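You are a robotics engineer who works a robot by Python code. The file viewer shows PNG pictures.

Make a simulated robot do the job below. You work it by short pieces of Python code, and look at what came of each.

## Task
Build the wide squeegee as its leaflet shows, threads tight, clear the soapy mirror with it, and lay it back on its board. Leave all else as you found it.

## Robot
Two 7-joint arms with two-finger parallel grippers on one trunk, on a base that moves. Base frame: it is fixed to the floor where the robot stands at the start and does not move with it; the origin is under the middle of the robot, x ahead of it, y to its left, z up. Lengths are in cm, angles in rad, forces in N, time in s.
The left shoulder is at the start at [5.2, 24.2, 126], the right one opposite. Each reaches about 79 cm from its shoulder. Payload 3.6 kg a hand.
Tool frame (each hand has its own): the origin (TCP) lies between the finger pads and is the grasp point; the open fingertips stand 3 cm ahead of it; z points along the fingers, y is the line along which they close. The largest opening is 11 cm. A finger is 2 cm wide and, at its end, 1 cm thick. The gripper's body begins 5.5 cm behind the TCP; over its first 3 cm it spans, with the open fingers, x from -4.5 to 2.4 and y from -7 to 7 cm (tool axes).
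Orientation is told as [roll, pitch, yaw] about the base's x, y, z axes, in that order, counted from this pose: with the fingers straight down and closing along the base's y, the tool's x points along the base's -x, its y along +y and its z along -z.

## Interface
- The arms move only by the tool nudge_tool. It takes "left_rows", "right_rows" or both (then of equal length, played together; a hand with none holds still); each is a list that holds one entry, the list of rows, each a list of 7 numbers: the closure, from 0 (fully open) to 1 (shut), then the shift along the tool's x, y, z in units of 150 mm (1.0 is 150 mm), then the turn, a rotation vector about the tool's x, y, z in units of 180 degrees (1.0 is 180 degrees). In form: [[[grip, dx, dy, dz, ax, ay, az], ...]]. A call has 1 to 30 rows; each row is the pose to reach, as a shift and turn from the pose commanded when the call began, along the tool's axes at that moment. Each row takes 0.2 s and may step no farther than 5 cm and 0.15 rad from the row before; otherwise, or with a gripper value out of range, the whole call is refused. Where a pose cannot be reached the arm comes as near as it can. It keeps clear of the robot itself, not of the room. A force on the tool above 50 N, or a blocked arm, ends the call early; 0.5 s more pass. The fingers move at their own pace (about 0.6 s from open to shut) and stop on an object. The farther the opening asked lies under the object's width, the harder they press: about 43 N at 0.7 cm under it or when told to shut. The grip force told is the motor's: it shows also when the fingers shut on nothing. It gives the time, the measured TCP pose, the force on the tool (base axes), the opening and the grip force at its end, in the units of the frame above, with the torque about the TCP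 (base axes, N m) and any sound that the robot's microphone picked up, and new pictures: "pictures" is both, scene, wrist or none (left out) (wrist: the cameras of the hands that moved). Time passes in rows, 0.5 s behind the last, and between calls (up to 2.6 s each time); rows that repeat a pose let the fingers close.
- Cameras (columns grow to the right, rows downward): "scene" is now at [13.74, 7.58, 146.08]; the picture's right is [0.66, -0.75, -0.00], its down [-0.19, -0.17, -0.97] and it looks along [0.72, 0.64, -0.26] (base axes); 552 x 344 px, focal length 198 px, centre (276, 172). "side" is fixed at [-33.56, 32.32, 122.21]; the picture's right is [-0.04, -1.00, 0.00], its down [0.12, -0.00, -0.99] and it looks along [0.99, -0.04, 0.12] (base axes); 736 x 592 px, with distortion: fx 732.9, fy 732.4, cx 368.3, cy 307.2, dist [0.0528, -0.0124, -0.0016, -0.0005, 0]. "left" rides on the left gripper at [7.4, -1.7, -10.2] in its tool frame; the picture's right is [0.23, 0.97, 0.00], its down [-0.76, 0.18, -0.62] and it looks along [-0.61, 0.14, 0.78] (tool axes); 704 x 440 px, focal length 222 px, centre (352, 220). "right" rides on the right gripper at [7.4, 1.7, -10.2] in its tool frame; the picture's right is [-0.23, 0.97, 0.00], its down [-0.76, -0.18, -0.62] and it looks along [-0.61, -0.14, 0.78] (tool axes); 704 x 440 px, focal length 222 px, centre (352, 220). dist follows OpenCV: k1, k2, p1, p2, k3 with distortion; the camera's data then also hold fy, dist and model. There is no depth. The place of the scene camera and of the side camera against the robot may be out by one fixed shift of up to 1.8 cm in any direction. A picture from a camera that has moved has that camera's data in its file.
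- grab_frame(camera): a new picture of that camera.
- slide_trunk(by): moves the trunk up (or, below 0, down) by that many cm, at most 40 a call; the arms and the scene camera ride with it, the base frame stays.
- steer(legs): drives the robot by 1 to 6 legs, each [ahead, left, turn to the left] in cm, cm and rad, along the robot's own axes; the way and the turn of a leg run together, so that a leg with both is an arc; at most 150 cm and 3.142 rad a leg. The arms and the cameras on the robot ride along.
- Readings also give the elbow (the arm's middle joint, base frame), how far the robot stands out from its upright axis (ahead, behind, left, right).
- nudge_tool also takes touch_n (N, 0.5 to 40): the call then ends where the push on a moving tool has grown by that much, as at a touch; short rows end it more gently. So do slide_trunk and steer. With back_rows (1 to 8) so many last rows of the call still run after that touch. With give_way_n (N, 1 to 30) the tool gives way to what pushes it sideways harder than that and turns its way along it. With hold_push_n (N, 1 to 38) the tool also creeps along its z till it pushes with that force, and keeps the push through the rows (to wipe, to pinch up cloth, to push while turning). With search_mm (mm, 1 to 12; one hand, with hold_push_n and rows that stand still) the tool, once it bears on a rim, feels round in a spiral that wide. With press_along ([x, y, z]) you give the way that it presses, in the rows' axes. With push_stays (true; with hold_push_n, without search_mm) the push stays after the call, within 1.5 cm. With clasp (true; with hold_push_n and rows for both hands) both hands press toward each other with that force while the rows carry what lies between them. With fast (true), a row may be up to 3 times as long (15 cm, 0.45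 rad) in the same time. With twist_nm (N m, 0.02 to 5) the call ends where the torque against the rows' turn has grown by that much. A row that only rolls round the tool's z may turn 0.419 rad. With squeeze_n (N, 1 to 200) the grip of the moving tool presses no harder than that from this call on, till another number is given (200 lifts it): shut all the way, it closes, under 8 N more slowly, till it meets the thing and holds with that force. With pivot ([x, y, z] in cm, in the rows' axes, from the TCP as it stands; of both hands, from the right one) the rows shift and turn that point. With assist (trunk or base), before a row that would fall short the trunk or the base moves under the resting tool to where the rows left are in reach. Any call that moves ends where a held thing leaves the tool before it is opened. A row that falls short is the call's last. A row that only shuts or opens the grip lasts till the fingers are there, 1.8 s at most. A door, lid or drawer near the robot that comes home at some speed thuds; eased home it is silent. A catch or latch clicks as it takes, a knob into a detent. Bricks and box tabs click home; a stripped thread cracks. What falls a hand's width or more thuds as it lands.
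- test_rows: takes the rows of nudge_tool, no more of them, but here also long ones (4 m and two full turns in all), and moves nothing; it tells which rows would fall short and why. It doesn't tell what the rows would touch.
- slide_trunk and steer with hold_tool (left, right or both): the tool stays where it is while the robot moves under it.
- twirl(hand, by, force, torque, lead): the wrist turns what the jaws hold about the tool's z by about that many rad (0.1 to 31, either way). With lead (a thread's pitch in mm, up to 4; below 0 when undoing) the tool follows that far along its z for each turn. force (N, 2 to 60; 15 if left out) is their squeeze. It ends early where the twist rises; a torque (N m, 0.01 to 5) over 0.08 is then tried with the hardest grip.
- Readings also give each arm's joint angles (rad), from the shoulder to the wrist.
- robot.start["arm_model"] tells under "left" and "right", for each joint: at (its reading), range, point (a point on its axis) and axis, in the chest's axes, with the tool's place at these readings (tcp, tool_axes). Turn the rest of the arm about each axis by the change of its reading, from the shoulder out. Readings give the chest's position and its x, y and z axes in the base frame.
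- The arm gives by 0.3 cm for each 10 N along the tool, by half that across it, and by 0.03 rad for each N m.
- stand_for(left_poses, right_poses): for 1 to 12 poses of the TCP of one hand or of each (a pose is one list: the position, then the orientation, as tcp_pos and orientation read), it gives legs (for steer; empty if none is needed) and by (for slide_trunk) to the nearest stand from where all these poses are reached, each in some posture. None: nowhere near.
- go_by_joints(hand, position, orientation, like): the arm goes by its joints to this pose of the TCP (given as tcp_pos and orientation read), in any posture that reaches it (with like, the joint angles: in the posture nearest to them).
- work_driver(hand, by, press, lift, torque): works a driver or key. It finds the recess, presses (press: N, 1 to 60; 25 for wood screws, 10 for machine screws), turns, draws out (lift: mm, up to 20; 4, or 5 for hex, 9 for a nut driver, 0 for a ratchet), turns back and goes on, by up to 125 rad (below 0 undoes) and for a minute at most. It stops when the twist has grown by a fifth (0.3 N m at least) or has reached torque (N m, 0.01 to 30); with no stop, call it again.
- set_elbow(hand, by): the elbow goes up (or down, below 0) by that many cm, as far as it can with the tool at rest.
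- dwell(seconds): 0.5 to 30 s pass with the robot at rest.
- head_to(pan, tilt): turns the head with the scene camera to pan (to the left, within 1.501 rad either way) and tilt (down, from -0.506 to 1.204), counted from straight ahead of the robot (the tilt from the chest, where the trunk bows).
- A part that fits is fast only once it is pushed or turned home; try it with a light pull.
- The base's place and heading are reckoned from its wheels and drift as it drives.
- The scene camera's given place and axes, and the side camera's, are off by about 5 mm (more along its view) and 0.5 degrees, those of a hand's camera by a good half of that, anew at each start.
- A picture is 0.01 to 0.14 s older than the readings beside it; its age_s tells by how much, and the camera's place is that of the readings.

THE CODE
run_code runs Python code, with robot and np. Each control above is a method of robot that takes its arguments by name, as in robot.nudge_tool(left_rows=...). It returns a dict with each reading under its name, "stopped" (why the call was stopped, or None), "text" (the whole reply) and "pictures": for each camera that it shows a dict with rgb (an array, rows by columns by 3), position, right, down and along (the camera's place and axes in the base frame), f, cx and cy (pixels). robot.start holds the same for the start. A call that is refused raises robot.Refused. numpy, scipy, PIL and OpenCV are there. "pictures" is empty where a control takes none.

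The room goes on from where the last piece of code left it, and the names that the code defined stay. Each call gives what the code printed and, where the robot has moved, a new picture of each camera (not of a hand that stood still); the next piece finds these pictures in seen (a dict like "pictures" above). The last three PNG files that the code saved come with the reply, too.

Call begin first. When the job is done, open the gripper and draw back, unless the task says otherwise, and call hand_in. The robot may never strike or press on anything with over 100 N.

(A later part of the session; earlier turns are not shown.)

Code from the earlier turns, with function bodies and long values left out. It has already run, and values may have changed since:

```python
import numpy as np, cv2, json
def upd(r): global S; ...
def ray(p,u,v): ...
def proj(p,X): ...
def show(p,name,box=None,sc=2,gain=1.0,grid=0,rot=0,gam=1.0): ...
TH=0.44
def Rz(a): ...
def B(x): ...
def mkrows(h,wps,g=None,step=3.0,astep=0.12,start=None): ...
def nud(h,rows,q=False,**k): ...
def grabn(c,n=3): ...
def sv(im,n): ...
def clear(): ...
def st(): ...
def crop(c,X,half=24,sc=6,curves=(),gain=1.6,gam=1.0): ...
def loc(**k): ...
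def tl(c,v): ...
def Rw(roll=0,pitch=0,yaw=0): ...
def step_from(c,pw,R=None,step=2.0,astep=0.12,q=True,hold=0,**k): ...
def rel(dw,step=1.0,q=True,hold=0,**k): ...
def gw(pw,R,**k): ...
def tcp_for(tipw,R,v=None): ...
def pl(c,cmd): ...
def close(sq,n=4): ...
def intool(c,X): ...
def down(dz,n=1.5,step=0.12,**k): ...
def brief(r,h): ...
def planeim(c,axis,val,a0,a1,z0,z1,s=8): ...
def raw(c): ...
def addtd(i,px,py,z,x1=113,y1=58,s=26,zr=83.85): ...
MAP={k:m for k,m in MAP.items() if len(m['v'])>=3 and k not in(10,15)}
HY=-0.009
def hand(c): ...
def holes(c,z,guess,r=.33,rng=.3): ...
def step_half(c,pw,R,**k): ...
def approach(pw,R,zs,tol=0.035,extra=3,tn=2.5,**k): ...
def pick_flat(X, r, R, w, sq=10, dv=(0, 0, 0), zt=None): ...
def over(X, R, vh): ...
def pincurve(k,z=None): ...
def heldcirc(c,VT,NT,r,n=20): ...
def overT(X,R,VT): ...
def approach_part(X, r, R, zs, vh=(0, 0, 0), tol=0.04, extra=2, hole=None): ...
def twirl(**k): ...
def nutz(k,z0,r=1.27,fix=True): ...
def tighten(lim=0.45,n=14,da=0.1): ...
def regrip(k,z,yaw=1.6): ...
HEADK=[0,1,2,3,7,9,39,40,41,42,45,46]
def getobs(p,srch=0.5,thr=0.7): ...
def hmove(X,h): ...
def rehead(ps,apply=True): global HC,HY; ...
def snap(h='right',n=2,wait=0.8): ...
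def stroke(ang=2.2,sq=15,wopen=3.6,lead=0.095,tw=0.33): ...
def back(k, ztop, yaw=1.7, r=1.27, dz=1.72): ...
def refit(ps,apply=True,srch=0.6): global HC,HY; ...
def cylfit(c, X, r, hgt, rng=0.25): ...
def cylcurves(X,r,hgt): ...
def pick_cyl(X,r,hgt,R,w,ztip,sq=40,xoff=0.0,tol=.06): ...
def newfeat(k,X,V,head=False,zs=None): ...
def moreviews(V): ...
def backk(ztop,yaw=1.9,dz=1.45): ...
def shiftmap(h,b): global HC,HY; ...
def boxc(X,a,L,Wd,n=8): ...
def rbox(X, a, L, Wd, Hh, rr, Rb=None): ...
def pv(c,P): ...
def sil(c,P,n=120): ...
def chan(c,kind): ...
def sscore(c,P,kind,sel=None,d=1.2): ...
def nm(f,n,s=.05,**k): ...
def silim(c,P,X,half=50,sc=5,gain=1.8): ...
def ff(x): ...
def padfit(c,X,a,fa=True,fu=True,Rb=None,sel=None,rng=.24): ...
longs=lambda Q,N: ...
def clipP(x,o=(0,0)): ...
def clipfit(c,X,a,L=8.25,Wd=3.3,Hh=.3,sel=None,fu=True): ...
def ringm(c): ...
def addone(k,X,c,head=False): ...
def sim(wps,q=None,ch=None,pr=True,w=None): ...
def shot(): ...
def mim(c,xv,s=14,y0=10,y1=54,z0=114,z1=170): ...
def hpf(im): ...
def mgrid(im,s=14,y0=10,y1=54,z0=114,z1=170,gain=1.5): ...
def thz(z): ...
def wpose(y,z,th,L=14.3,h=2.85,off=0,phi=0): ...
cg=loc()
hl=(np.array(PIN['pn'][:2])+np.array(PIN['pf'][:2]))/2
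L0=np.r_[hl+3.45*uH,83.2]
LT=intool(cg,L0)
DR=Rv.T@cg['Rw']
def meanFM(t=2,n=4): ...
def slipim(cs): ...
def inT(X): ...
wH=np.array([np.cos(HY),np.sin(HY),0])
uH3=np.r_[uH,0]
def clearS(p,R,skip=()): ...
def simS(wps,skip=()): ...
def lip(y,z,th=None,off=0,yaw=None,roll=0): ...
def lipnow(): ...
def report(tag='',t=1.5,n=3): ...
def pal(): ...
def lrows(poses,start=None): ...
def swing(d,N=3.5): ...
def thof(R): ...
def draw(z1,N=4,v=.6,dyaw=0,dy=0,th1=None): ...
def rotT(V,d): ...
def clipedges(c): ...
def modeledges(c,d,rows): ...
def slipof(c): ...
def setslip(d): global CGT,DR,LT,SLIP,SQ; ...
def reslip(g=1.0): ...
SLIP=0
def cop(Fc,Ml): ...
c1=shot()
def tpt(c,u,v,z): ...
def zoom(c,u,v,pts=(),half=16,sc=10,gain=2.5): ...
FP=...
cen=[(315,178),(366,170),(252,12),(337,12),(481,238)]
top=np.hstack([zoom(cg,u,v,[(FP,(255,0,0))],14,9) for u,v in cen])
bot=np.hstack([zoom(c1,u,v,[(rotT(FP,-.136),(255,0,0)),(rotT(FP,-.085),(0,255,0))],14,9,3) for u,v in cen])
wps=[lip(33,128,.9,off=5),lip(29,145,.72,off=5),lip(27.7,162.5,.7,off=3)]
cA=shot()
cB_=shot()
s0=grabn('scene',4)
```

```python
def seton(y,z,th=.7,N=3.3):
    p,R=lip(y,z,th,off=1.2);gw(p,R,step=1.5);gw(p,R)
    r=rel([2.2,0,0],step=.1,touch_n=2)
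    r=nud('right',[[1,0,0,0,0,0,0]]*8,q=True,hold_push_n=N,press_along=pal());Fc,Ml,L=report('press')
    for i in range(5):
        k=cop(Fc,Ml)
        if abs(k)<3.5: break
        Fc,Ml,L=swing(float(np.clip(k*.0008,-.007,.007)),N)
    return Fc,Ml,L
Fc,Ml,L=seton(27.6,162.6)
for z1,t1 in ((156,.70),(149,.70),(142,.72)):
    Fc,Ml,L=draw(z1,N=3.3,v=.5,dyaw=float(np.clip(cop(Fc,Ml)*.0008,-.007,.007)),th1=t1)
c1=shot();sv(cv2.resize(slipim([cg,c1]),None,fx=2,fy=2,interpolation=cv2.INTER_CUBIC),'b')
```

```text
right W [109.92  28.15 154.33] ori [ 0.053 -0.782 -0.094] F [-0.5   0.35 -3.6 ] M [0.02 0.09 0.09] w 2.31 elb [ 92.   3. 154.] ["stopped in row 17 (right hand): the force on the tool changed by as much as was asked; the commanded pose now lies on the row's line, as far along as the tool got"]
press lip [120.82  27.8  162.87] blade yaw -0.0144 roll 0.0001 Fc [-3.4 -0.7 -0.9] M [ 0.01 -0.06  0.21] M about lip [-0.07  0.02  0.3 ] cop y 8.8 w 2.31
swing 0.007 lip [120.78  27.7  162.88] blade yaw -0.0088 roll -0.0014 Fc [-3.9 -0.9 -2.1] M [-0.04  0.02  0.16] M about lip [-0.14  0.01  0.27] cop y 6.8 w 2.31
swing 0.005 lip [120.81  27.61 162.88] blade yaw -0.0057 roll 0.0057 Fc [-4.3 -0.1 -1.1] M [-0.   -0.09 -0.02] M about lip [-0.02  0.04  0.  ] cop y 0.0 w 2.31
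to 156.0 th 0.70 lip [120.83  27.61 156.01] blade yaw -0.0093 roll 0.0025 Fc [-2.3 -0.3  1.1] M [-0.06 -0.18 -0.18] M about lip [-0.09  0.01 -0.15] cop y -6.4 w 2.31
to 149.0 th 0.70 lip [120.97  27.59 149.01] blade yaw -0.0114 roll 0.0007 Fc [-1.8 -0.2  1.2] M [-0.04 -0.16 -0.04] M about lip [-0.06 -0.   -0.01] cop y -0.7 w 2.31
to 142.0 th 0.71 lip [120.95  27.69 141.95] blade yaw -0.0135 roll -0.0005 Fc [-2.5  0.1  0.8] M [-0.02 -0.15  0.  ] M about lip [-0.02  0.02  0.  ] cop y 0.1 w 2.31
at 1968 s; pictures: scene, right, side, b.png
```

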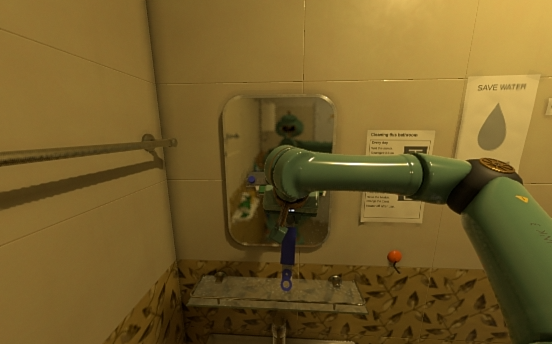

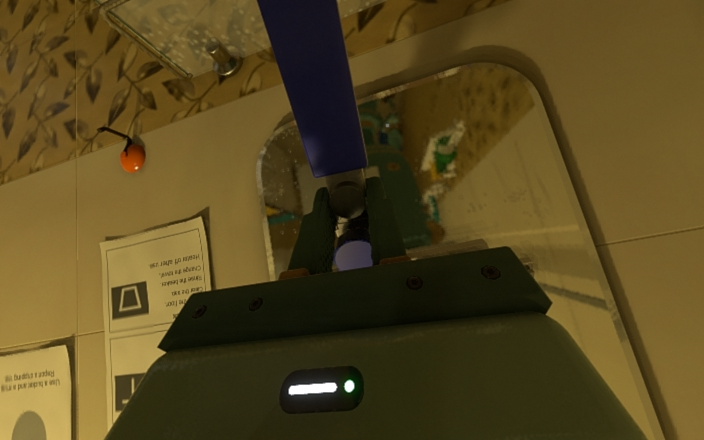

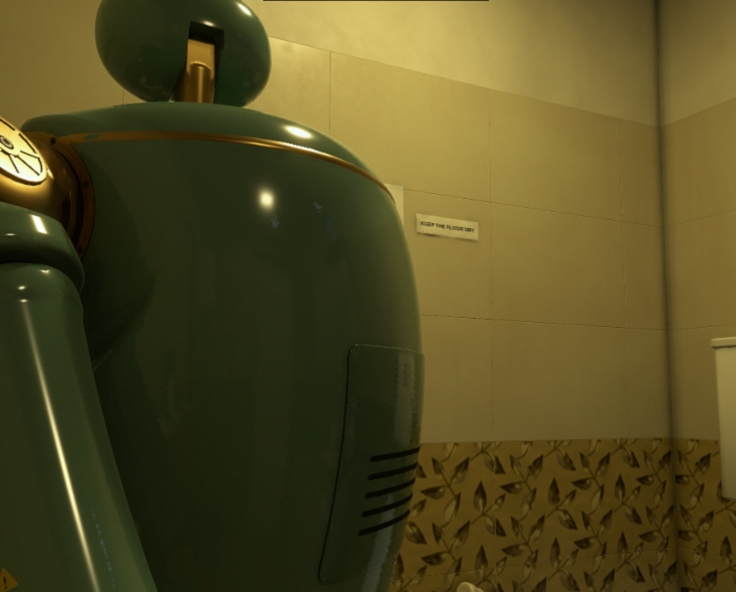

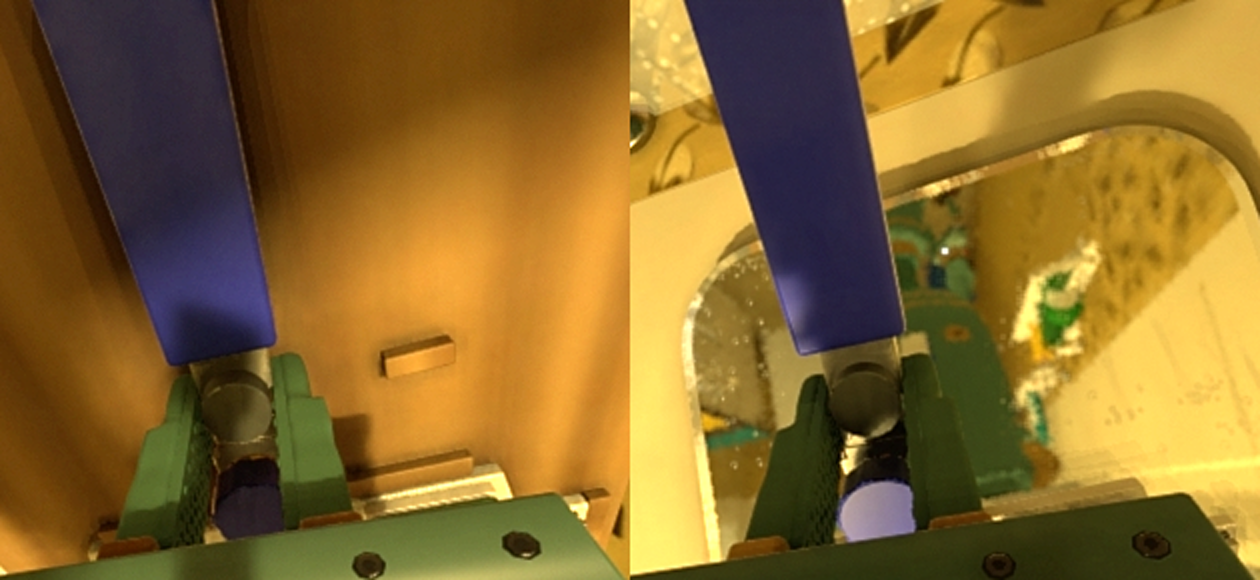

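```python
def edgeL(c,x0):
    G=chan(c,'b');out=[]
    for v in (5,10,15,20):
        g=G[v-1:v+2].mean(0);d=np.gradient(g);xs=np.arange(int(x0+(v-5)*.35)-10,int(x0+(v-5)*.35)+11);w=np.clip(d[xs],0,None)**4;out.append((w*xs).sum()/w.sum())
    return np.mean(out)
ds=np.linspace(-.5,.05,23);EM=np.array([modeledges(cg,d,np.array([5,10,15,20]))[:,0].mean() for d in ds]);e0=edgeL(cg,247.5)-np.interp(0,ds,EM)
def vslip():
    c=shot();e=edgeL(c,np.interp(SLIP,ds,EM)-2.6)-e0;d=float(np.interp(e,EM[::-1],ds[::-1]));setslip(d)
    print('  vslip %.3f th %.3f'%(d,thof(lipnow()[2])),lipnow()[0].round(2),'shelf',clearS(*lipnow()[1:3],skip=('wallF','wallF2')));return c
c1=vslip()
for z1,t1 in ((136,.74),(130,.82),(125,.91),(121.5,.97)):
    Fc,Ml,L=draw(z1,N=3.3,v=.4,dyaw=float(np.clip(cop(Fc,Ml)*.0008,-.007,.007)),th1=t1);c1=vslip()
```

```text
vslip -0.168 th 0.635 [120.15  27.71 142.68] shelf (12.2, 'glass')
to 136.0 th 0.74 lip [120.39  27.73 136.09] blade yaw -0.0162 roll -0.0030 Fc [-3.3  0.1  1.3] M [-0.02 -0.28 -0.06] M about lip [-0.02  0.   -0.05] cop y -1.6 w 2.31
  vslip -0.169 th 0.743 [120.39  27.72 136.07] shelf (10.6, 'glass')
to 130.0 th 0.81 lip [120.7   27.64 130.1 ] blade yaw -0.0182 roll -0.0074 Fc [-2.6  0.   0.9] M [-0.04 -0.13 -0.06] M about lip [-0.04  0.03 -0.06] cop y -2.1 w 2.31
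  vslip -0.181 th 0.805 [120.6   27.64 130.22] shelf (7.9, 'glass')
to 125.0 th 0.91 lip [120.79  27.7  124.95] blade yaw -0.0171 roll -0.0133 Fc [-2.8  0.4  1.4] M [-0.1  -0.18 -0.2 ] M about lip [-0.08  0.02 -0.25] cop y -8.8 w 2.31
  vslip -0.182 th 0.910 [120.78  27.7  124.97] shelf (5.9, 'glass')
to 121.5 th 0.97 lip [120.93  27.78 121.41] blade yaw -0.0190 roll -0.0091 Fc [-2.4  0.2  0.2] M [0.   0.   0.01] M about lip [-0.    0.01 -0.  ] cop y -0.0 w 2.31
  vslip -0.194 th 0.963 [120.85  27.78 121.54] shelf (4.1, 'glass')
at 1989 s; pictures: scene, right, side
```

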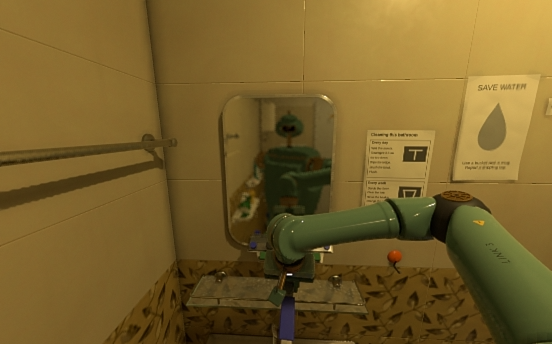

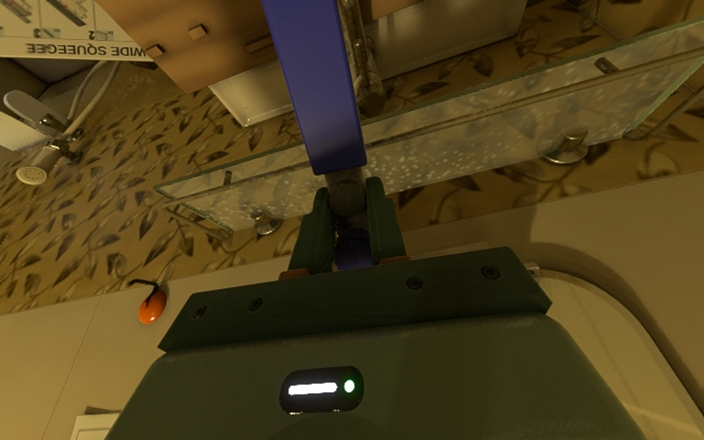

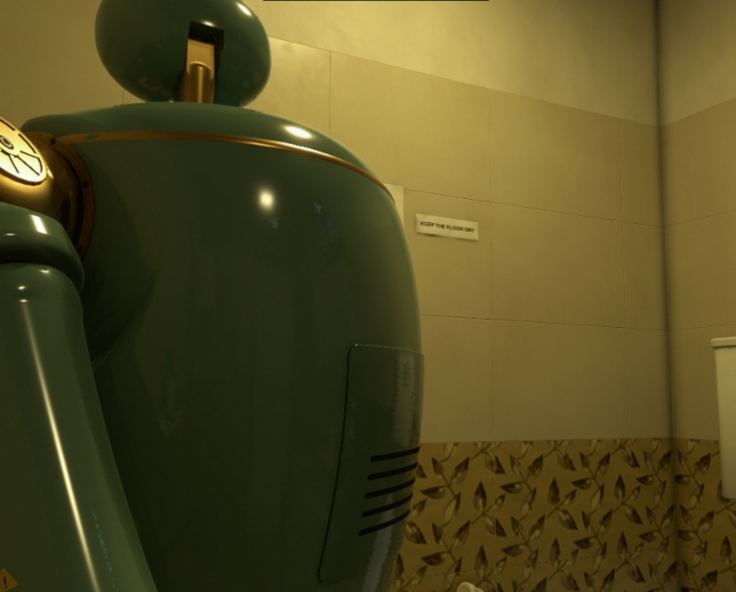

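```python
print(clear())
for z1 in (120.4,119.6):
    x0=lipnow()[0][0]
    Fc,Ml,L=draw(z1,N=3.0,v=.25,th1=.99);print('   shelf',clearS(*lipnow()[1:3],skip=('wallF','wallF2')),clear())
    if L[0]-x0>.45: print('dropped off the edge?');break
r=rel([-3.5,0,1.5],step=.5);c1=vslip();YAWM=-.008
wps=[lip(31,128,.9,off=5),lip(35,145,.72,off=5),lip(35.2,162.5,.66,off=3)]
o=sim(wps,w=2.4);simS(wps)
gw(*wps[0],step=2,astep=.09);gw(*wps[1],step=2,astep=.09);cA=shot()
gw(*wps[2],step=2,astep=.09);cB_=shot();s0=grabn('scene',4);st()
sv(np.hstack([mgrid(mim(x,120.4)[0]) for x in (cA,cB_)]),'b')
show(s0,'a',box=(190,70,370,260),sc=5,gain=1.5)
```

```text
(6.3, 'fing', 'glass')
to 120.4 th 0.99 lip [120.9   27.92 120.42] blade yaw -0.0163 roll -0.0064 Fc [-2.7 -0.3  0.7] M [ 0.06 -0.1   0.02] M about lip [ 0.04 -0.01  0.07] cop y 2.6 w 2.31
   shelf (3.5, 'glass') (5.6, 'fing', 'glass')
to 119.6 th 0.99 lip [120.84  27.79 119.56] blade yaw -0.0157 roll -0.0071 Fc [-1.6 -0.3 -0.1] M [-0.05  0.08  0.02] M about lip [-0.07  0.01  0.06] cop y 3.9 w 2.31
   shelf (2.9, 'glass') (4.5, 'fing', 'glass')
  vslip -0.195 th 0.997 [117.4   27.88 121.03] shelf (6.0, 'glass')
[103.4  31.3 121.9] clr (13.3, 'fing', 'glass') err 0.00 mg 0.35 [ 2.19  1.   -2.07  2.17  1.94 -1.84  2.47] elb [ 98.   3. 143.]
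[104.6  35.3 136.9] clr (14.5, 'fing', 'wallF') err 0.00 mg 0.52 [ 2.45  0.79 -2.01  1.93  2.19 -2.04  2.44] elb [ 95.   6. 150.]
[107.2  35.5 153.8] clr (12.0, 'fing', 'wallF') err 0.00 mg 0.36 [ 2.61  0.6  -1.93  1.4   2.41 -2.27  2.16] elb [ 91.   9. 156.]
  squeegee [103.4  31.3 121.9] (3.0, 'wallF')
  squeegee [104.6  35.3 136.9] (4.9, 'wallF')
  squeegee [107.2  35.5 153.8] (2.9, 'wallF')
tcp [107.07  35.57 153.69] [ 0.052 -0.707 -0.076] F [ 0.1  -0.27 -3.  ] w 2.31 elb [ 90.79   9.47 156.32] q [ 2.61  0.6  -1.95  1.4   2.41 -2.26  2.15] (12.0, 'fing', 'wallF')
at 2004 s; pictures: scene, right, side, b.png, a.png
```

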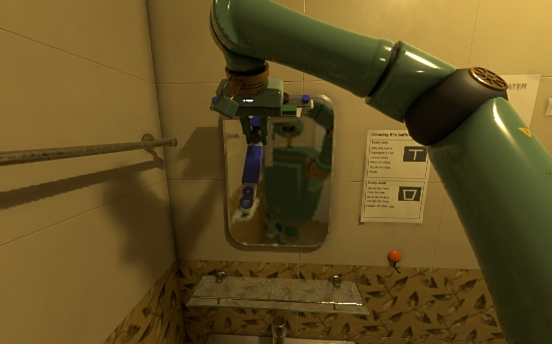

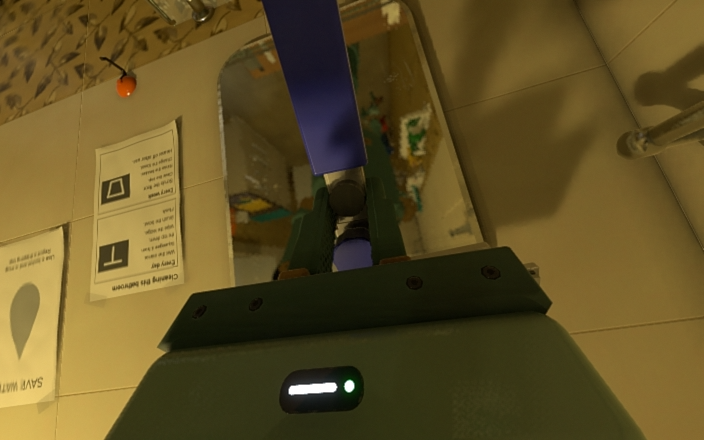

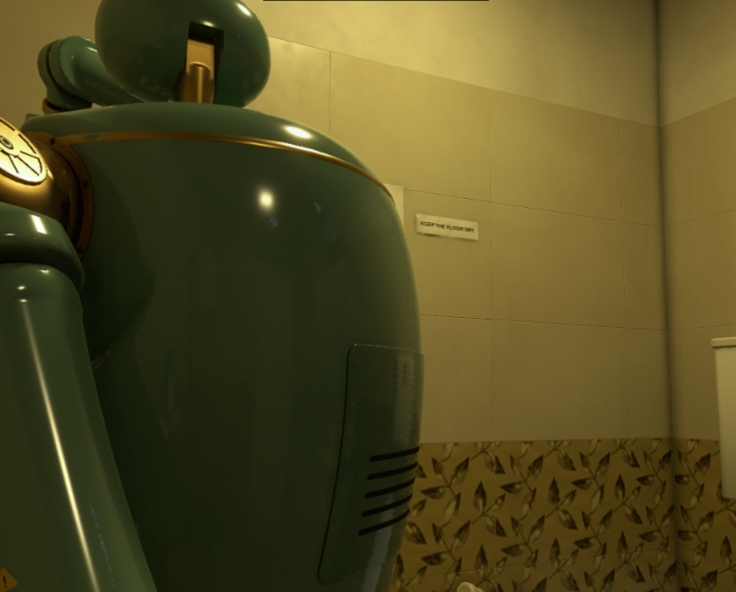

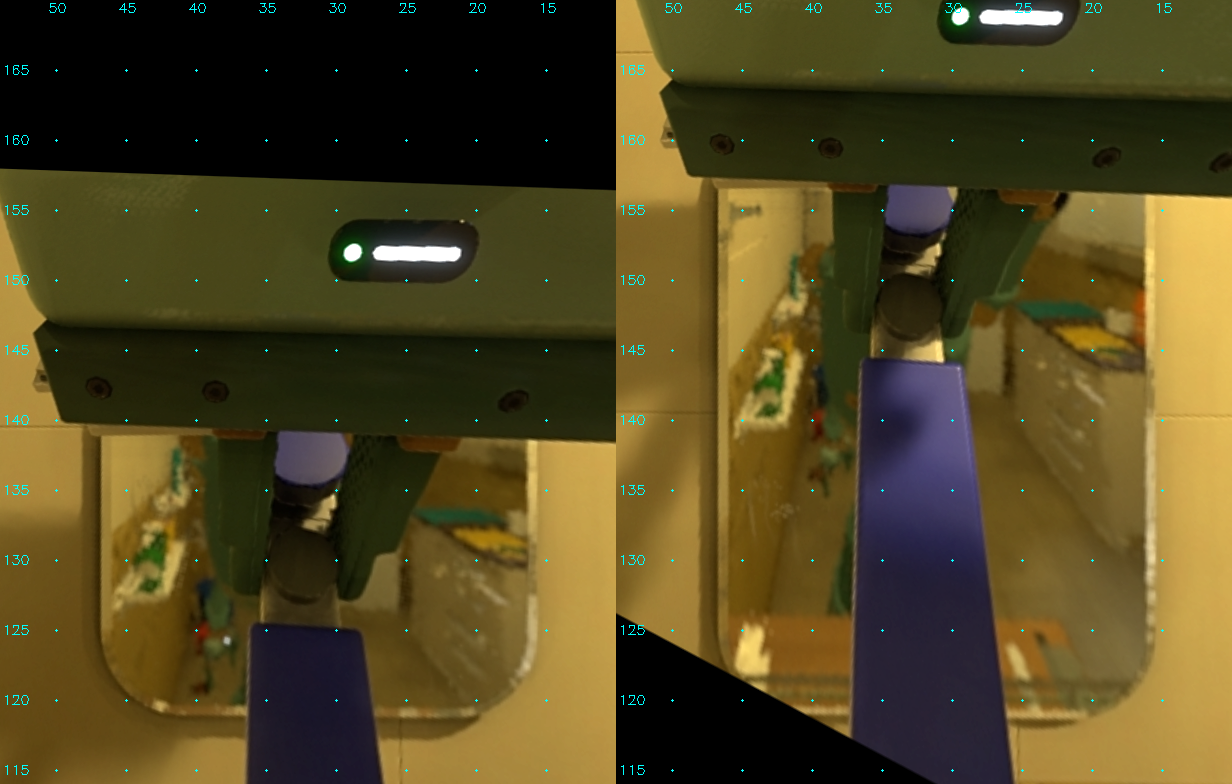

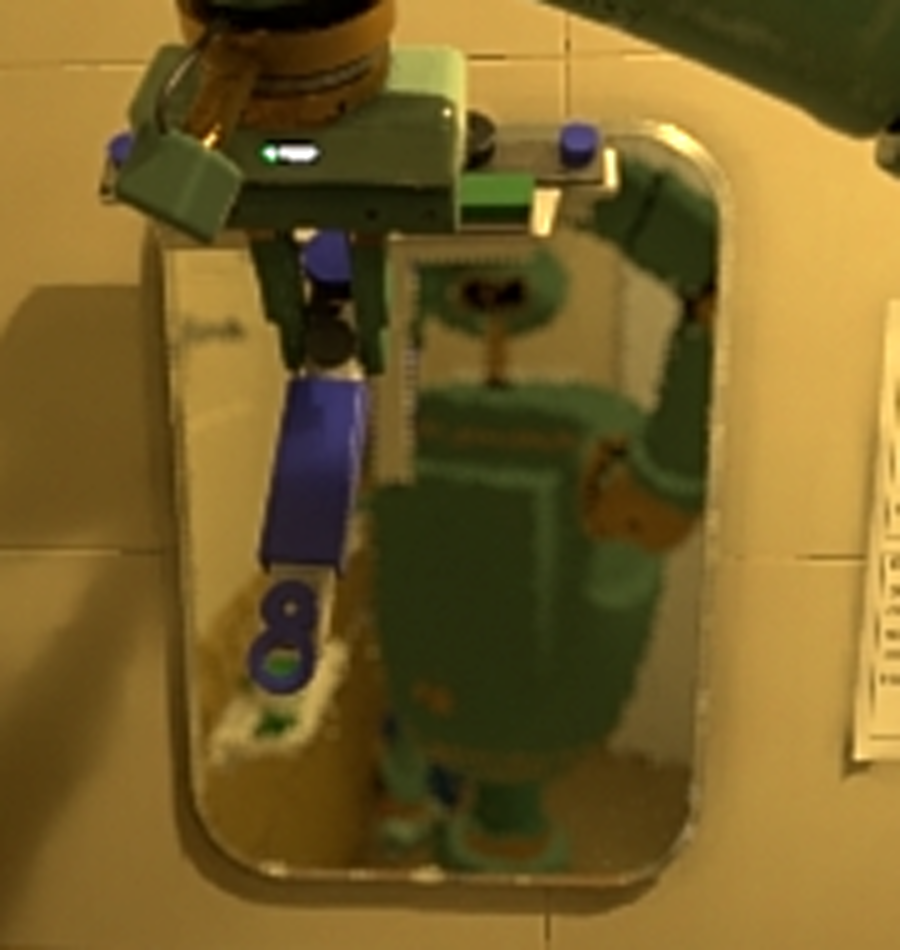

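```python
Fc,Ml,L=seton(35.1,162.7,th=.68)
for z1,t1 in ((157,.68),(151,.68),(145,.69),(140,.70),(135,.73),(130,.80),(125.5,.90),(121.5,.97)):
    Fc,Ml,L=draw(z1,N=3.5,v=.4,dyaw=float(np.clip((cop(Fc,Ml)-1.5)*.0007-.001,-.007,.007)),th1=t1);c1=vslip()
    if clearS(*lipnow()[1:3],skip=('wallF','wallF2'))[0]<2.5: break
```

```text
right W [110.36  35.49 153.95] ori [ 0.053 -0.691 -0.075] F [ 0.04  0.31 -4.  ] M [-0.03  0.15  0.05] w 2.31 elb [ 92.  10. 155.] ["stopped in row 18 (right hand): the force on the tool changed by as much as was asked; the commanded pose now lies on the row's line, as far along as the tool got"]
press lip [120.82  35.23 162.52] blade yaw -0.0045 roll 0.0046 Fc [-3.  -0.5 -1.7] M [ 0.01  0.05 -0.01] M about lip [-0.04  0.02  0.04] cop y 1.4 w 2.31
to 157.0 th 0.67 lip [121.    35.16 157.17] blade yaw -0.0109 roll -0.0011 Fc [-2.2  0.7  0.3] M [-0.16 -0.13 -0.16] M about lip [-0.1  -0.03 -0.22] cop y -10.4 w 2.31
  vslip -0.237 th 0.633 [120.56  35.18 157.54] shelf (9.6, 'rail')
to 151.0 th 0.67 lip [120.63  35.1  151.06] blade yaw -0.0165 roll 0.0042 Fc [-3.7  0.2  1.9] M [ 0.02 -0.34 -0.06] M about lip [ 0.04  0.06 -0.06] cop y -1.7 w 2.31
  vslip -0.253 th 0.661 [120.46  35.11 151.18] shelf (9.6, 'rail')
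to 145.0 th 0.69 lip [120.67  35.06 144.99] blade yaw -0.0230 roll 0.0034 Fc [-3.   0.2  1.1] M [-0.02 -0.2   0.  ] M about lip [-0.01  0.05 -0.  ] cop y -0.1 w 2.31
  vslip -0.255 th 0.690 [120.64  35.05 145.02] shelf (10.4, 'rail')
to 140.0 th 0.70 lip [120.81  35.18 140.01] blade yaw -0.0256 roll -0.0010 Fc [-2.5  0.3  0.6] M [-0.04 -0.11  0.  ] M about lip [-0.03  0.05 -0.02] cop y -0.8 w 2.31
  vslip -0.254 th 0.700 [120.82  35.18 140.  ] shelf (11.7, 'glass')
to 135.0 th 0.73 lip [120.97  35.17 135.04] blade yaw -0.0236 roll 0.0011 Fc [-2.7 -0.2  0.4] M [-0.02 -0.13 -0.01] M about lip [-0.05  0.01  0.03] cop y 1.0 w 2.31
  vslip -0.270 th 0.718 [120.81  35.18 135.19] shelf (9.0, 'glass')
to 130.0 th 0.80 lip [120.98  35.23 130.03] blade yaw -0.0247 roll -0.0023 Fc [-3.3  0.4  0.6] M [-0.09 -0.18 -0.04] M about lip [-0.07  0.01 -0.06] cop y -2.0 w 2.31
  vslip -0.281 th 0.788 [120.88  35.24 130.15] shelf (7.3, 'glass')
to 125.5 th 0.89 lip [120.93  35.19 125.5 ] blade yaw -0.0262 roll -0.0040 Fc [-4.2 -0.4  1.5] M [ 0.01 -0.3   0.01] M about lip [-0.02 -0.    0.08] cop y 1.9 w 2.31
  vslip -0.269 th 0.908 [121.03  35.19 125.37] shelf (6.1, 'glass')
to 121.5 th 0.97 lip [121.06  35.11 121.53] blade yaw -0.0283 roll -0.0078 Fc [-3.5 -0.4  1.3] M [ 0.07 -0.29  0.08] M about lip [ 0.04 -0.08  0.15] cop y 4.2 w 2.31
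  vslip -0.273 th 0.965 [121.03  35.12 121.57] shelf (4.0, 'glass')
at 2053 s; pictures: scene, right, side
```

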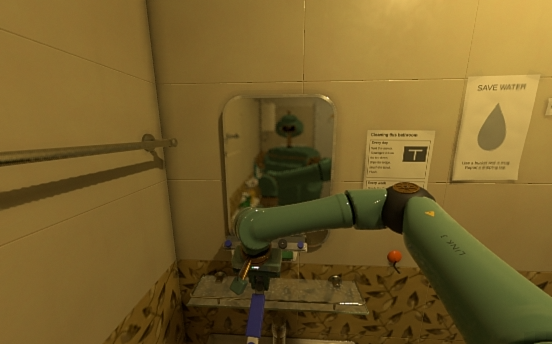

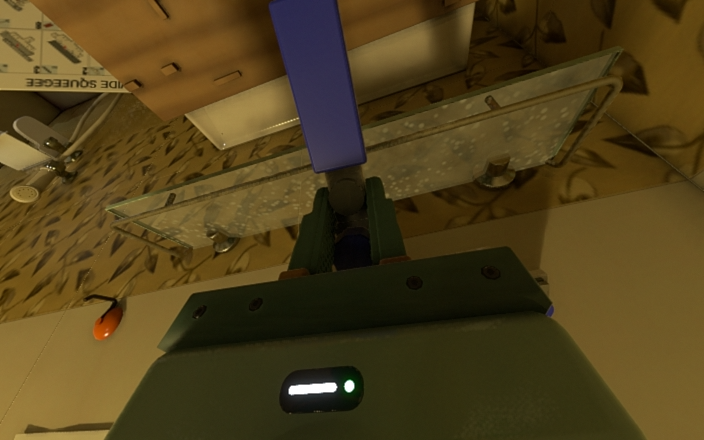

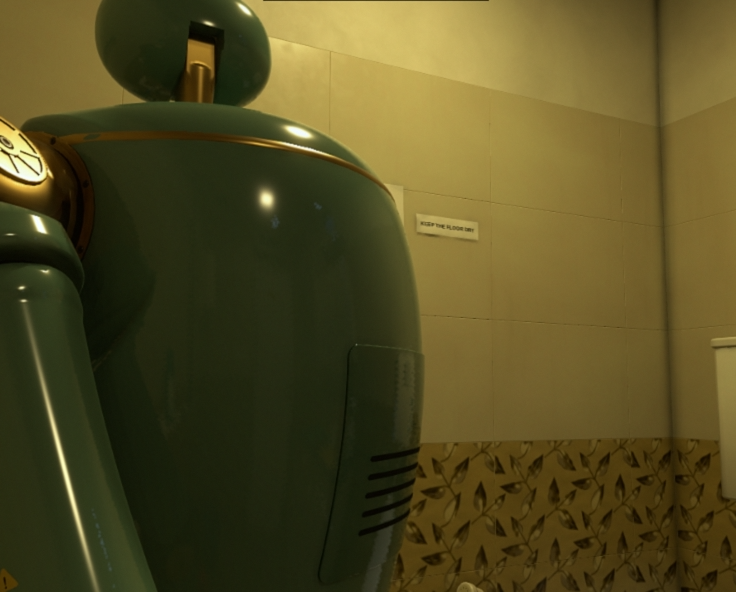

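```python
for z1 in (120.3,119.5):
    x0=lipnow()[0][0]
    Fc,Ml,L=draw(z1,N=3.2,v=.25,th1=.99);print('   shelf',clearS(*lipnow()[1:3],skip=('wallF','wallF2')),clear())
    if L[0]-x0>.45: print('dropped off the edge?');break
r=rel([-3.5,0,1.5],step=.5);c1=vslip();YAWM=-.01
# squeegee level, in its first heading
Rv0=Rw(0,0,HY+np.pi/2)
def flat(Lw,Rv): 
    R=Rv@DR;return np.array(Lw,float)-R@LT,R
wps=[lip(33,128,1.05,off=7),flat([106,43,122],Rw(0,-.2,.6)),flat([93.5,52,117],Rv0),flat([93.5,53,101],Rv0),flat([96,55,90],Rv0),flat(L0+[0,0,3],Rv0)]
o=sim(wps,w=2.4);simS(wps)
print(robot.test_rows(right_rows=[mkrows('right',[(B(p),Rz(TH)@R) for p,R in wps],step=1000,astep=10)])['text'])
```

```text
to 120.3 th 0.99 lip [121.    35.22 120.2 ] blade yaw -0.0288 roll -0.0083 Fc [-4.9 -0.6  1.1] M [ 0.07 -0.26  0.22] M about lip [ 0.04 -0.02  0.32] cop y 6.6 w 2.31
   shelf (3.4, 'glass') (5.4, 'fing', 'glass')
to 119.5 th 0.99 lip [121.08  35.14 119.45] blade yaw -0.0260 roll -0.0028 Fc [-3.1 -0.4  0.7] M [ 0.06 -0.14  0.06] M about lip [ 0.03 -0.04  0.14] cop y 4.4 w 2.31
   shelf (2.6, 'glass') (4.6, 'fing', 'glass')
  vslip -0.275 th 0.995 [117.77  35.24 121.04] shelf (5.8, 'glass')
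[100.7  33.3 123.9] clr (11.8, 'fing', 'glass') err 0.00 mg 0.47 [ 2.21  0.94 -2.01  2.05  2.22 -1.81  2.38] elb [ 98.   4. 144.]
[ 94.9  35.6 122.1] clr (14.6, 'elbow', 'wallF') err 0.00 mg 0.37 [ 2.04  0.87 -1.87  1.97  2.49 -1.84  1.79] elb [ 99.   7. 142.]
[ 93.1  39.  119.7] clr (11.5, 'fore', 'rail') err 0.00 mg 0.25 [ 1.88  0.62 -1.78  1.81  2.61 -2.15  1.12] elb [ 99.  16. 140.]
[ 93.1  40.  103.7] clr (9.1, 'body', 'glass') err 0.00 mg 0.72 [ 1.48  0.57 -1.76  1.7   2.14 -1.93  0.99] elb [ 99.  18. 129.]
[95.6 42.  92.7] clr (8.0, 'body', 'glass') err 0.00 mg 0.82 [ 1.24  0.43 -1.74  1.33  1.89 -1.75  0.72] elb [ 96.  21. 123.]
[98.1 43.2 88.9] clr (4.6, 'fing', 'board') err 0.00 mg 0.73 [ 1.17  0.33 -1.72  1.05  1.84 -1.67  0.53] elb [ 94.  23. 120.]
  squeegee [100.7  33.3 123.9] (2.9, 'wallF')
  squeegee [ 94.9  35.6 122.1] (6.4, 'wallF')
  squeegee [ 93.1  39.  119.7] (7.5, 'wallF')
  squeegee [ 93.1  40.  103.7] (4.3, 'glass')
  squeegee [95.6 42.  92.7] (5.3, 'glass')
  squeegee [98.1 43.2 88.9] (3.1, 'board')
every row is in reach
at 2061 s; pictures: scene, right, side
```

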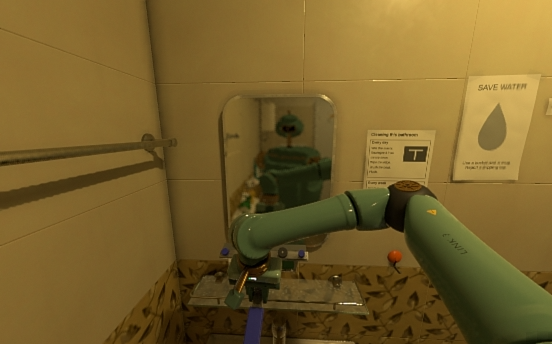

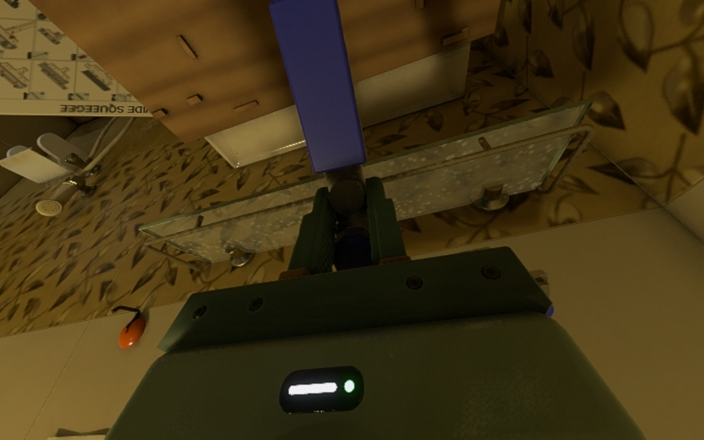

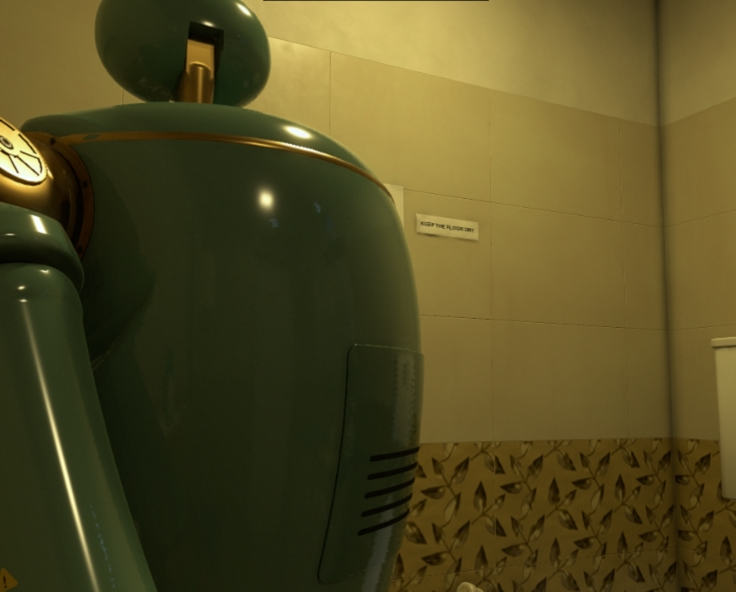

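```python
for p,R in wps[:-1]:
    r=gw(p,R,step=2.0,astep=.09)
    if r['stopped']: break
c1=vslip()
p,R=flat(L0+[0,0.4,3],Rv0);gw(p,R,step=1.0)
BK=[k for k in MAP if k not in HEADK];print(BK)
c=loc(keys=BK);st()
r=upd(robot.head_to(pan=-0.45,tilt=0.85));s0=grabn('scene',3);show(s0,'a',sc=2.4,gain=1.7)
def sqcurves(c,d=(0,0,0)):
    P=[inT(np.r_[hl,83.88]+wH*a+uH3*b) for a,b in [(t,-4.35) for t in np.linspace(-8.9,8.9,30)]+[(s*12.0,t) for s in(-1,1) for t in np.linspace(-1.4,1.3,6)]]
    return [tl(c,v) for v in rotT(np.array(P),SLIP)]
sv(crop(c,tl(c,[-4,0,3]),200,2,[(sqcurves(c),(255,0,0))],gain=2),'b')
```

```text
vslip -0.313 th 0.313 [95.94 54.83 90.75] shelf (6.4, 'board')
[16, 17, 18, 19, 48, 50, 51, 73, 74]
loc [97.98 43.78 88.72] [0.001 0.316 1.505] read [97.92 43.96 88.73] n 2 / 3 med 0.4
tcp [97.92 43.96 88.73] [0.001 0.316 1.506] F [ 0.32 -0.48 -2.8 ] w 2.31 elb [ 93.25  24.6  120.01] q [ 1.17  0.28 -1.71  0.97  1.86 -1.72  0.52] (4.5, 'fing', 'board')
at 2075 s; pictures: scene, right, side, a.png, b.png
```

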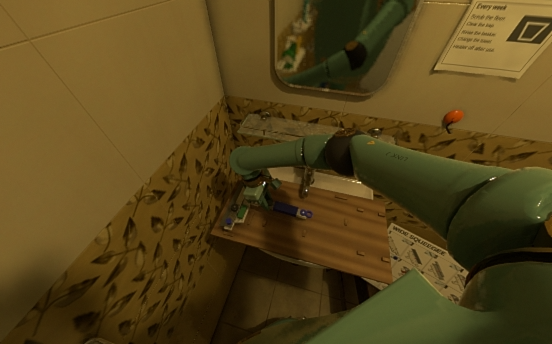

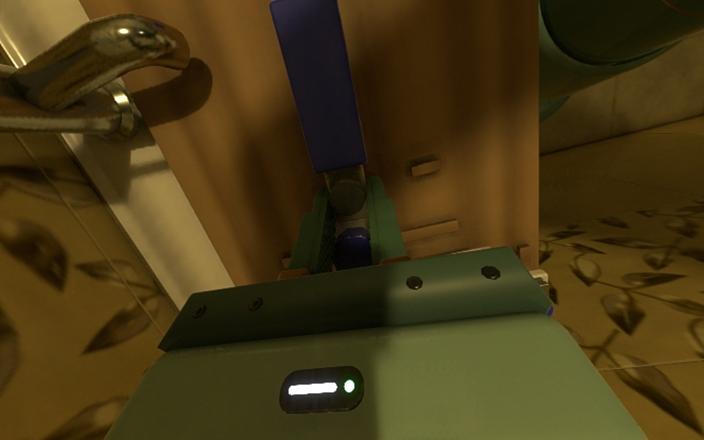

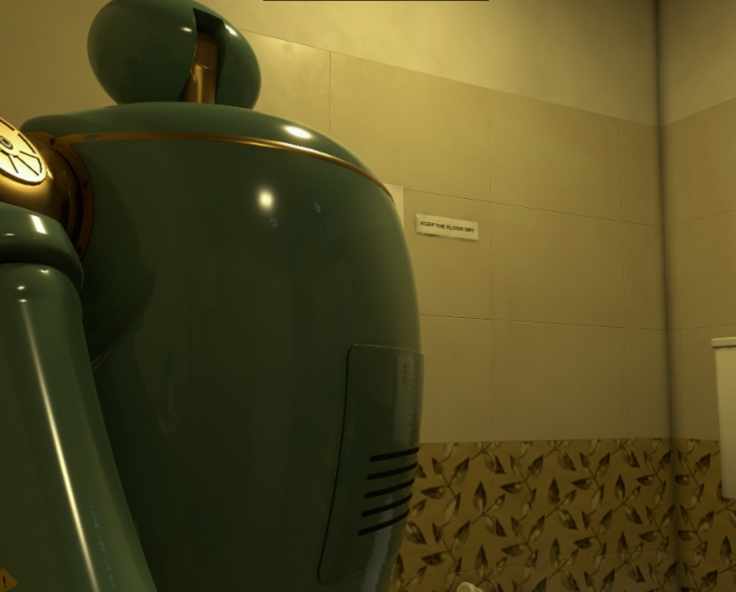

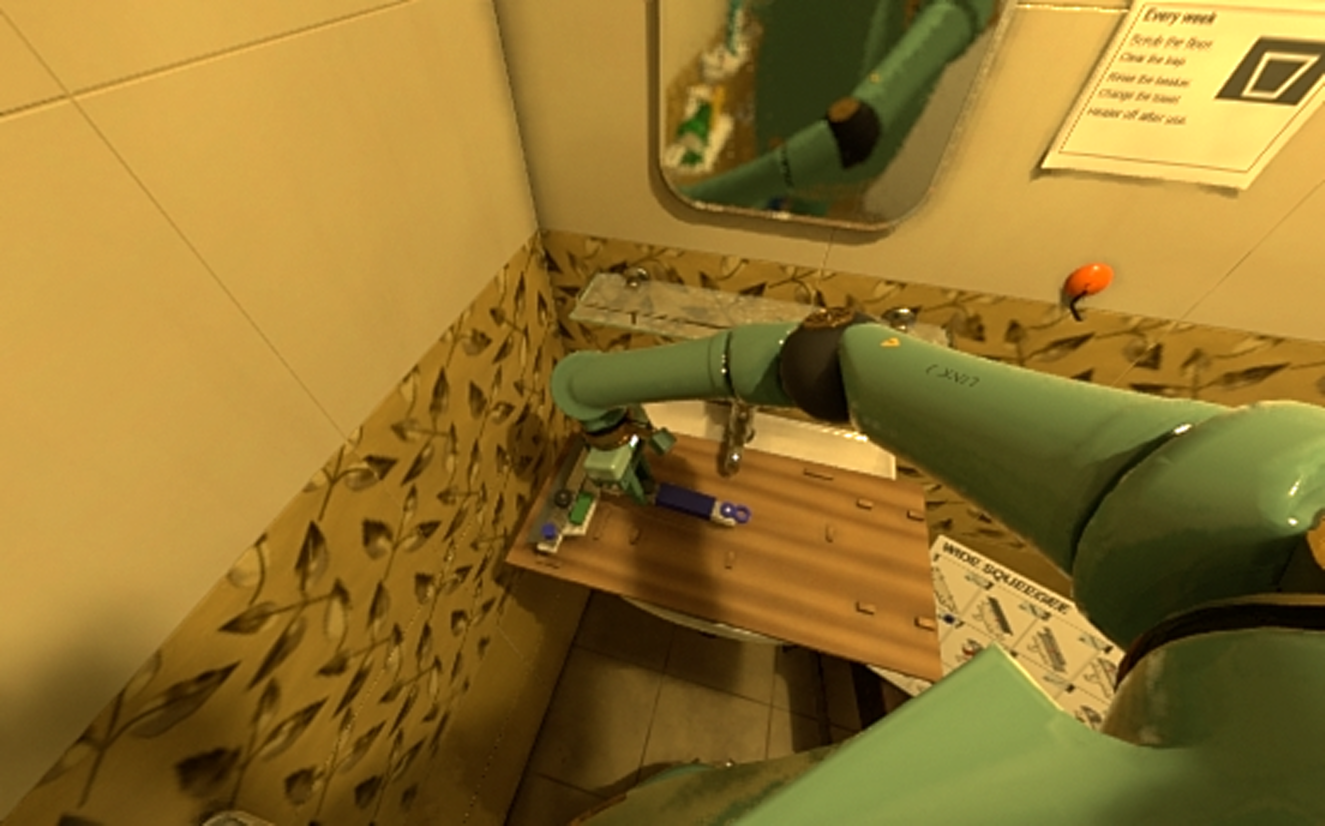

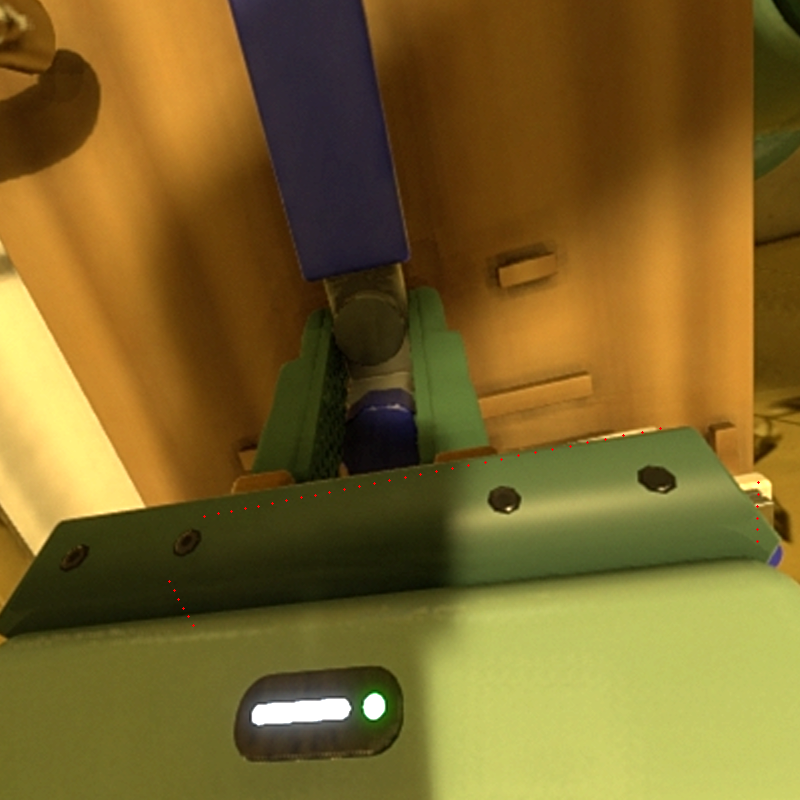

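```python
setslip(-.29)
p,R=flat(L0+[0,0.4,1.2],Rv0);c=approach(p[:2],R,[p[2]+.8,p[2]],tol=.06,extra=2,keys=BK)
def endpts(d): return rotT(np.array([inT(np.r_[hl,z]+wH*-12.25+uH3*t) for t in np.linspace(-1.5,1.3,6) for z in (83.15,83.88)]),d)
def zoomf(c,u,v,pts=(),half=16,sc=10,gain=2.0): return zoom(c,u,v,pts,half,sc,float(gain))
sv(np.hstack([zoomf(cg,520,255,[(endpts(0),(255,0,0))],36,8),zoomf(c,535,270,[(endpts(SLIP),(255,0,0))],36,8)]),'a')
print(meanFM(1,2))
```

```text
z 87.86 err [-0.077 -0.095] [ 0.     0.003 -0.001] n 3 F [ 0.14 -0.18 -3.2 ]
 z 87.09 err [-0.039 -0.073] [-0.001  0.003 -0.002] n 2 F [-0.13 -0.27 -2.8 ]
 z 87.09 err [-0.043 -0.07 ] [-0.001  0.003 -0.002] n 1 F [ 0.47 -0.88 -2.8 ]
 z 87.1 err [ 0.052 -0.012] [-0.001  0.003 -0.002] n 1 F [ 0.99 -0.24 -4.6 ]
(array([-0.25, -0.16, -3.29]), array([-0.143,  0.012,  0.03 ]))
at 2083 s; pictures: scene, right, side, a.png
```

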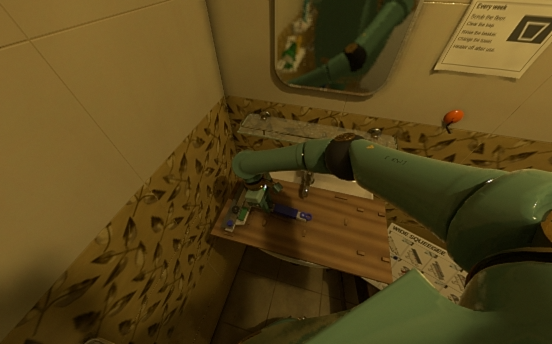

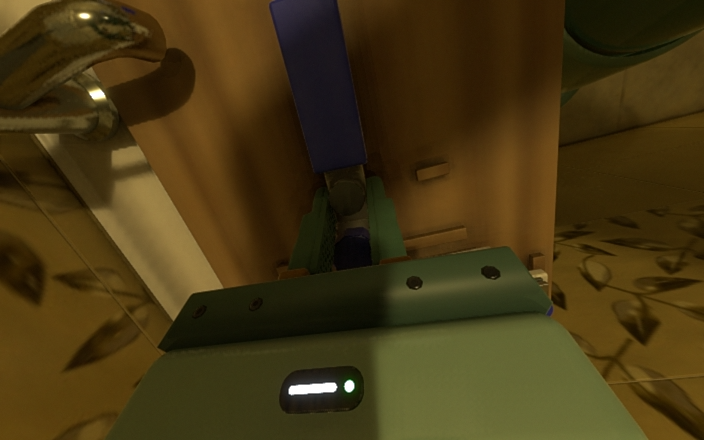

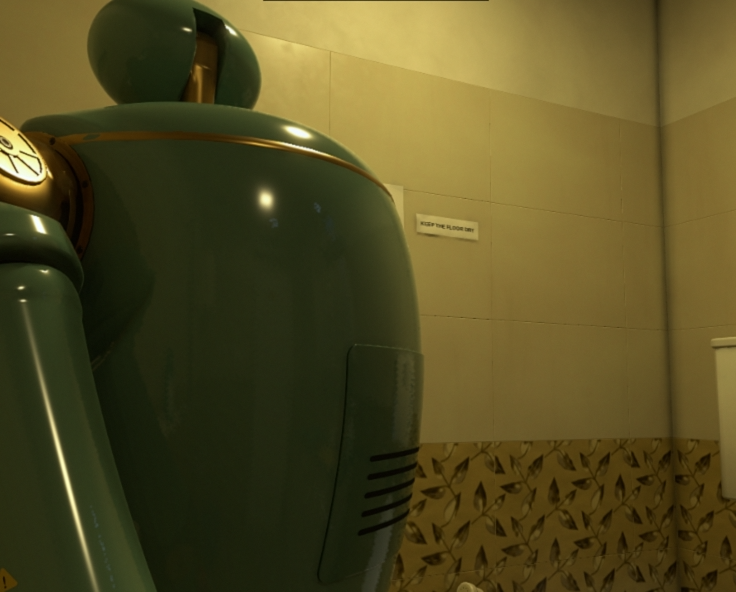

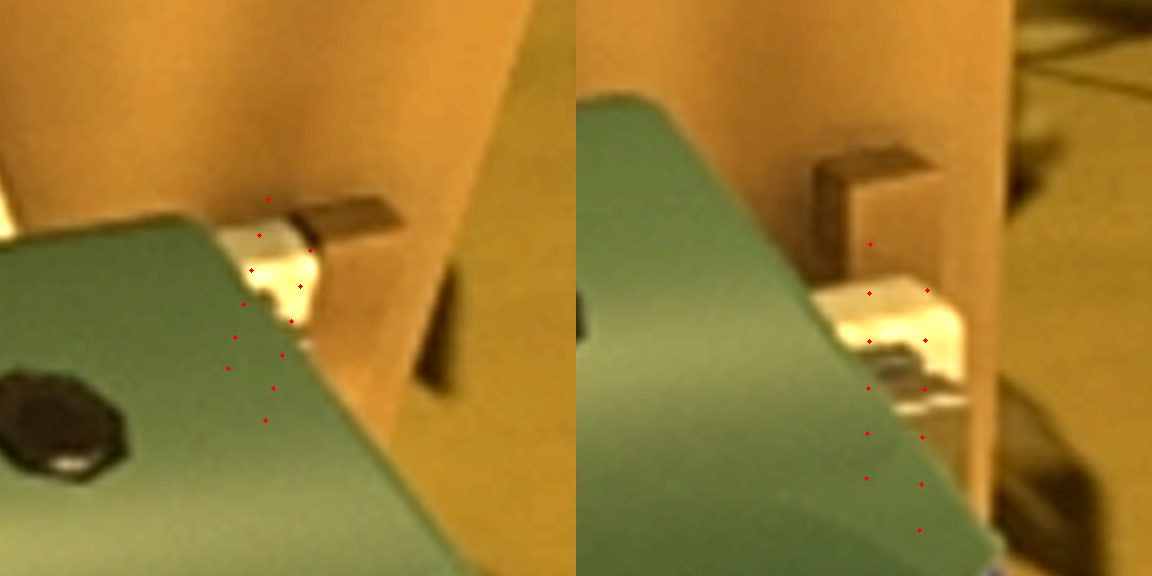

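```python
setslip(-.312)
p,R=flat(L0+[0,0.35,1.0],Rv0);r=step_from(c,p,R,step=.3,touch_n=3);c=approach(p[:2],R,[p[2]],tol=.06,extra=2,keys=BK)
r=step_half(c,p-[0,0,1.2],R,step=.1,touch_n=2.5);c=loc(keys=BK);print(meanFM(1,2),lipnow()[0],'target z',p[2]-1.0)
sv(np.hstack([zoomf(cg,520,255,[],36,8),zoomf(c,535,270,[],36,8)]),'a')
```

```text
z 86.84 err [ 0.024 -0.108] [ 0.001 -0.001 -0.003] n 1 F [ 0.32 -0.26 -3.1 ]
 z 86.98 err [-0.022  0.038] [-0.    -0.001 -0.004] n 1 F [ 0.45  0.01 -4.  ]
right W [98.08 43.72 86.51] ori [-0.004  0.312  1.509] F [-0.15 -1.03 -2.9 ] M [-0.07 -0.06  0.01] w 2.31 elb [ 92.  25. 119.] ["stopped in row 9 (right hand): the force on the tool changed by as much as was asked; the commanded pose now lies on the row's line, as far along as the tool got"]
loc [98.15 43.6  86.45] [-0.004  0.312  1.508] read [98.08 43.72 86.5 ] n 2 / 2 med 0.3
(array([-0.03,  0.2 , -2.88]), array([-0.099, -0.081,  0.045])) [98.382 56.686 83.845] target z 85.8766124277345
at 2091 s; pictures: scene, right, side, a.png
```

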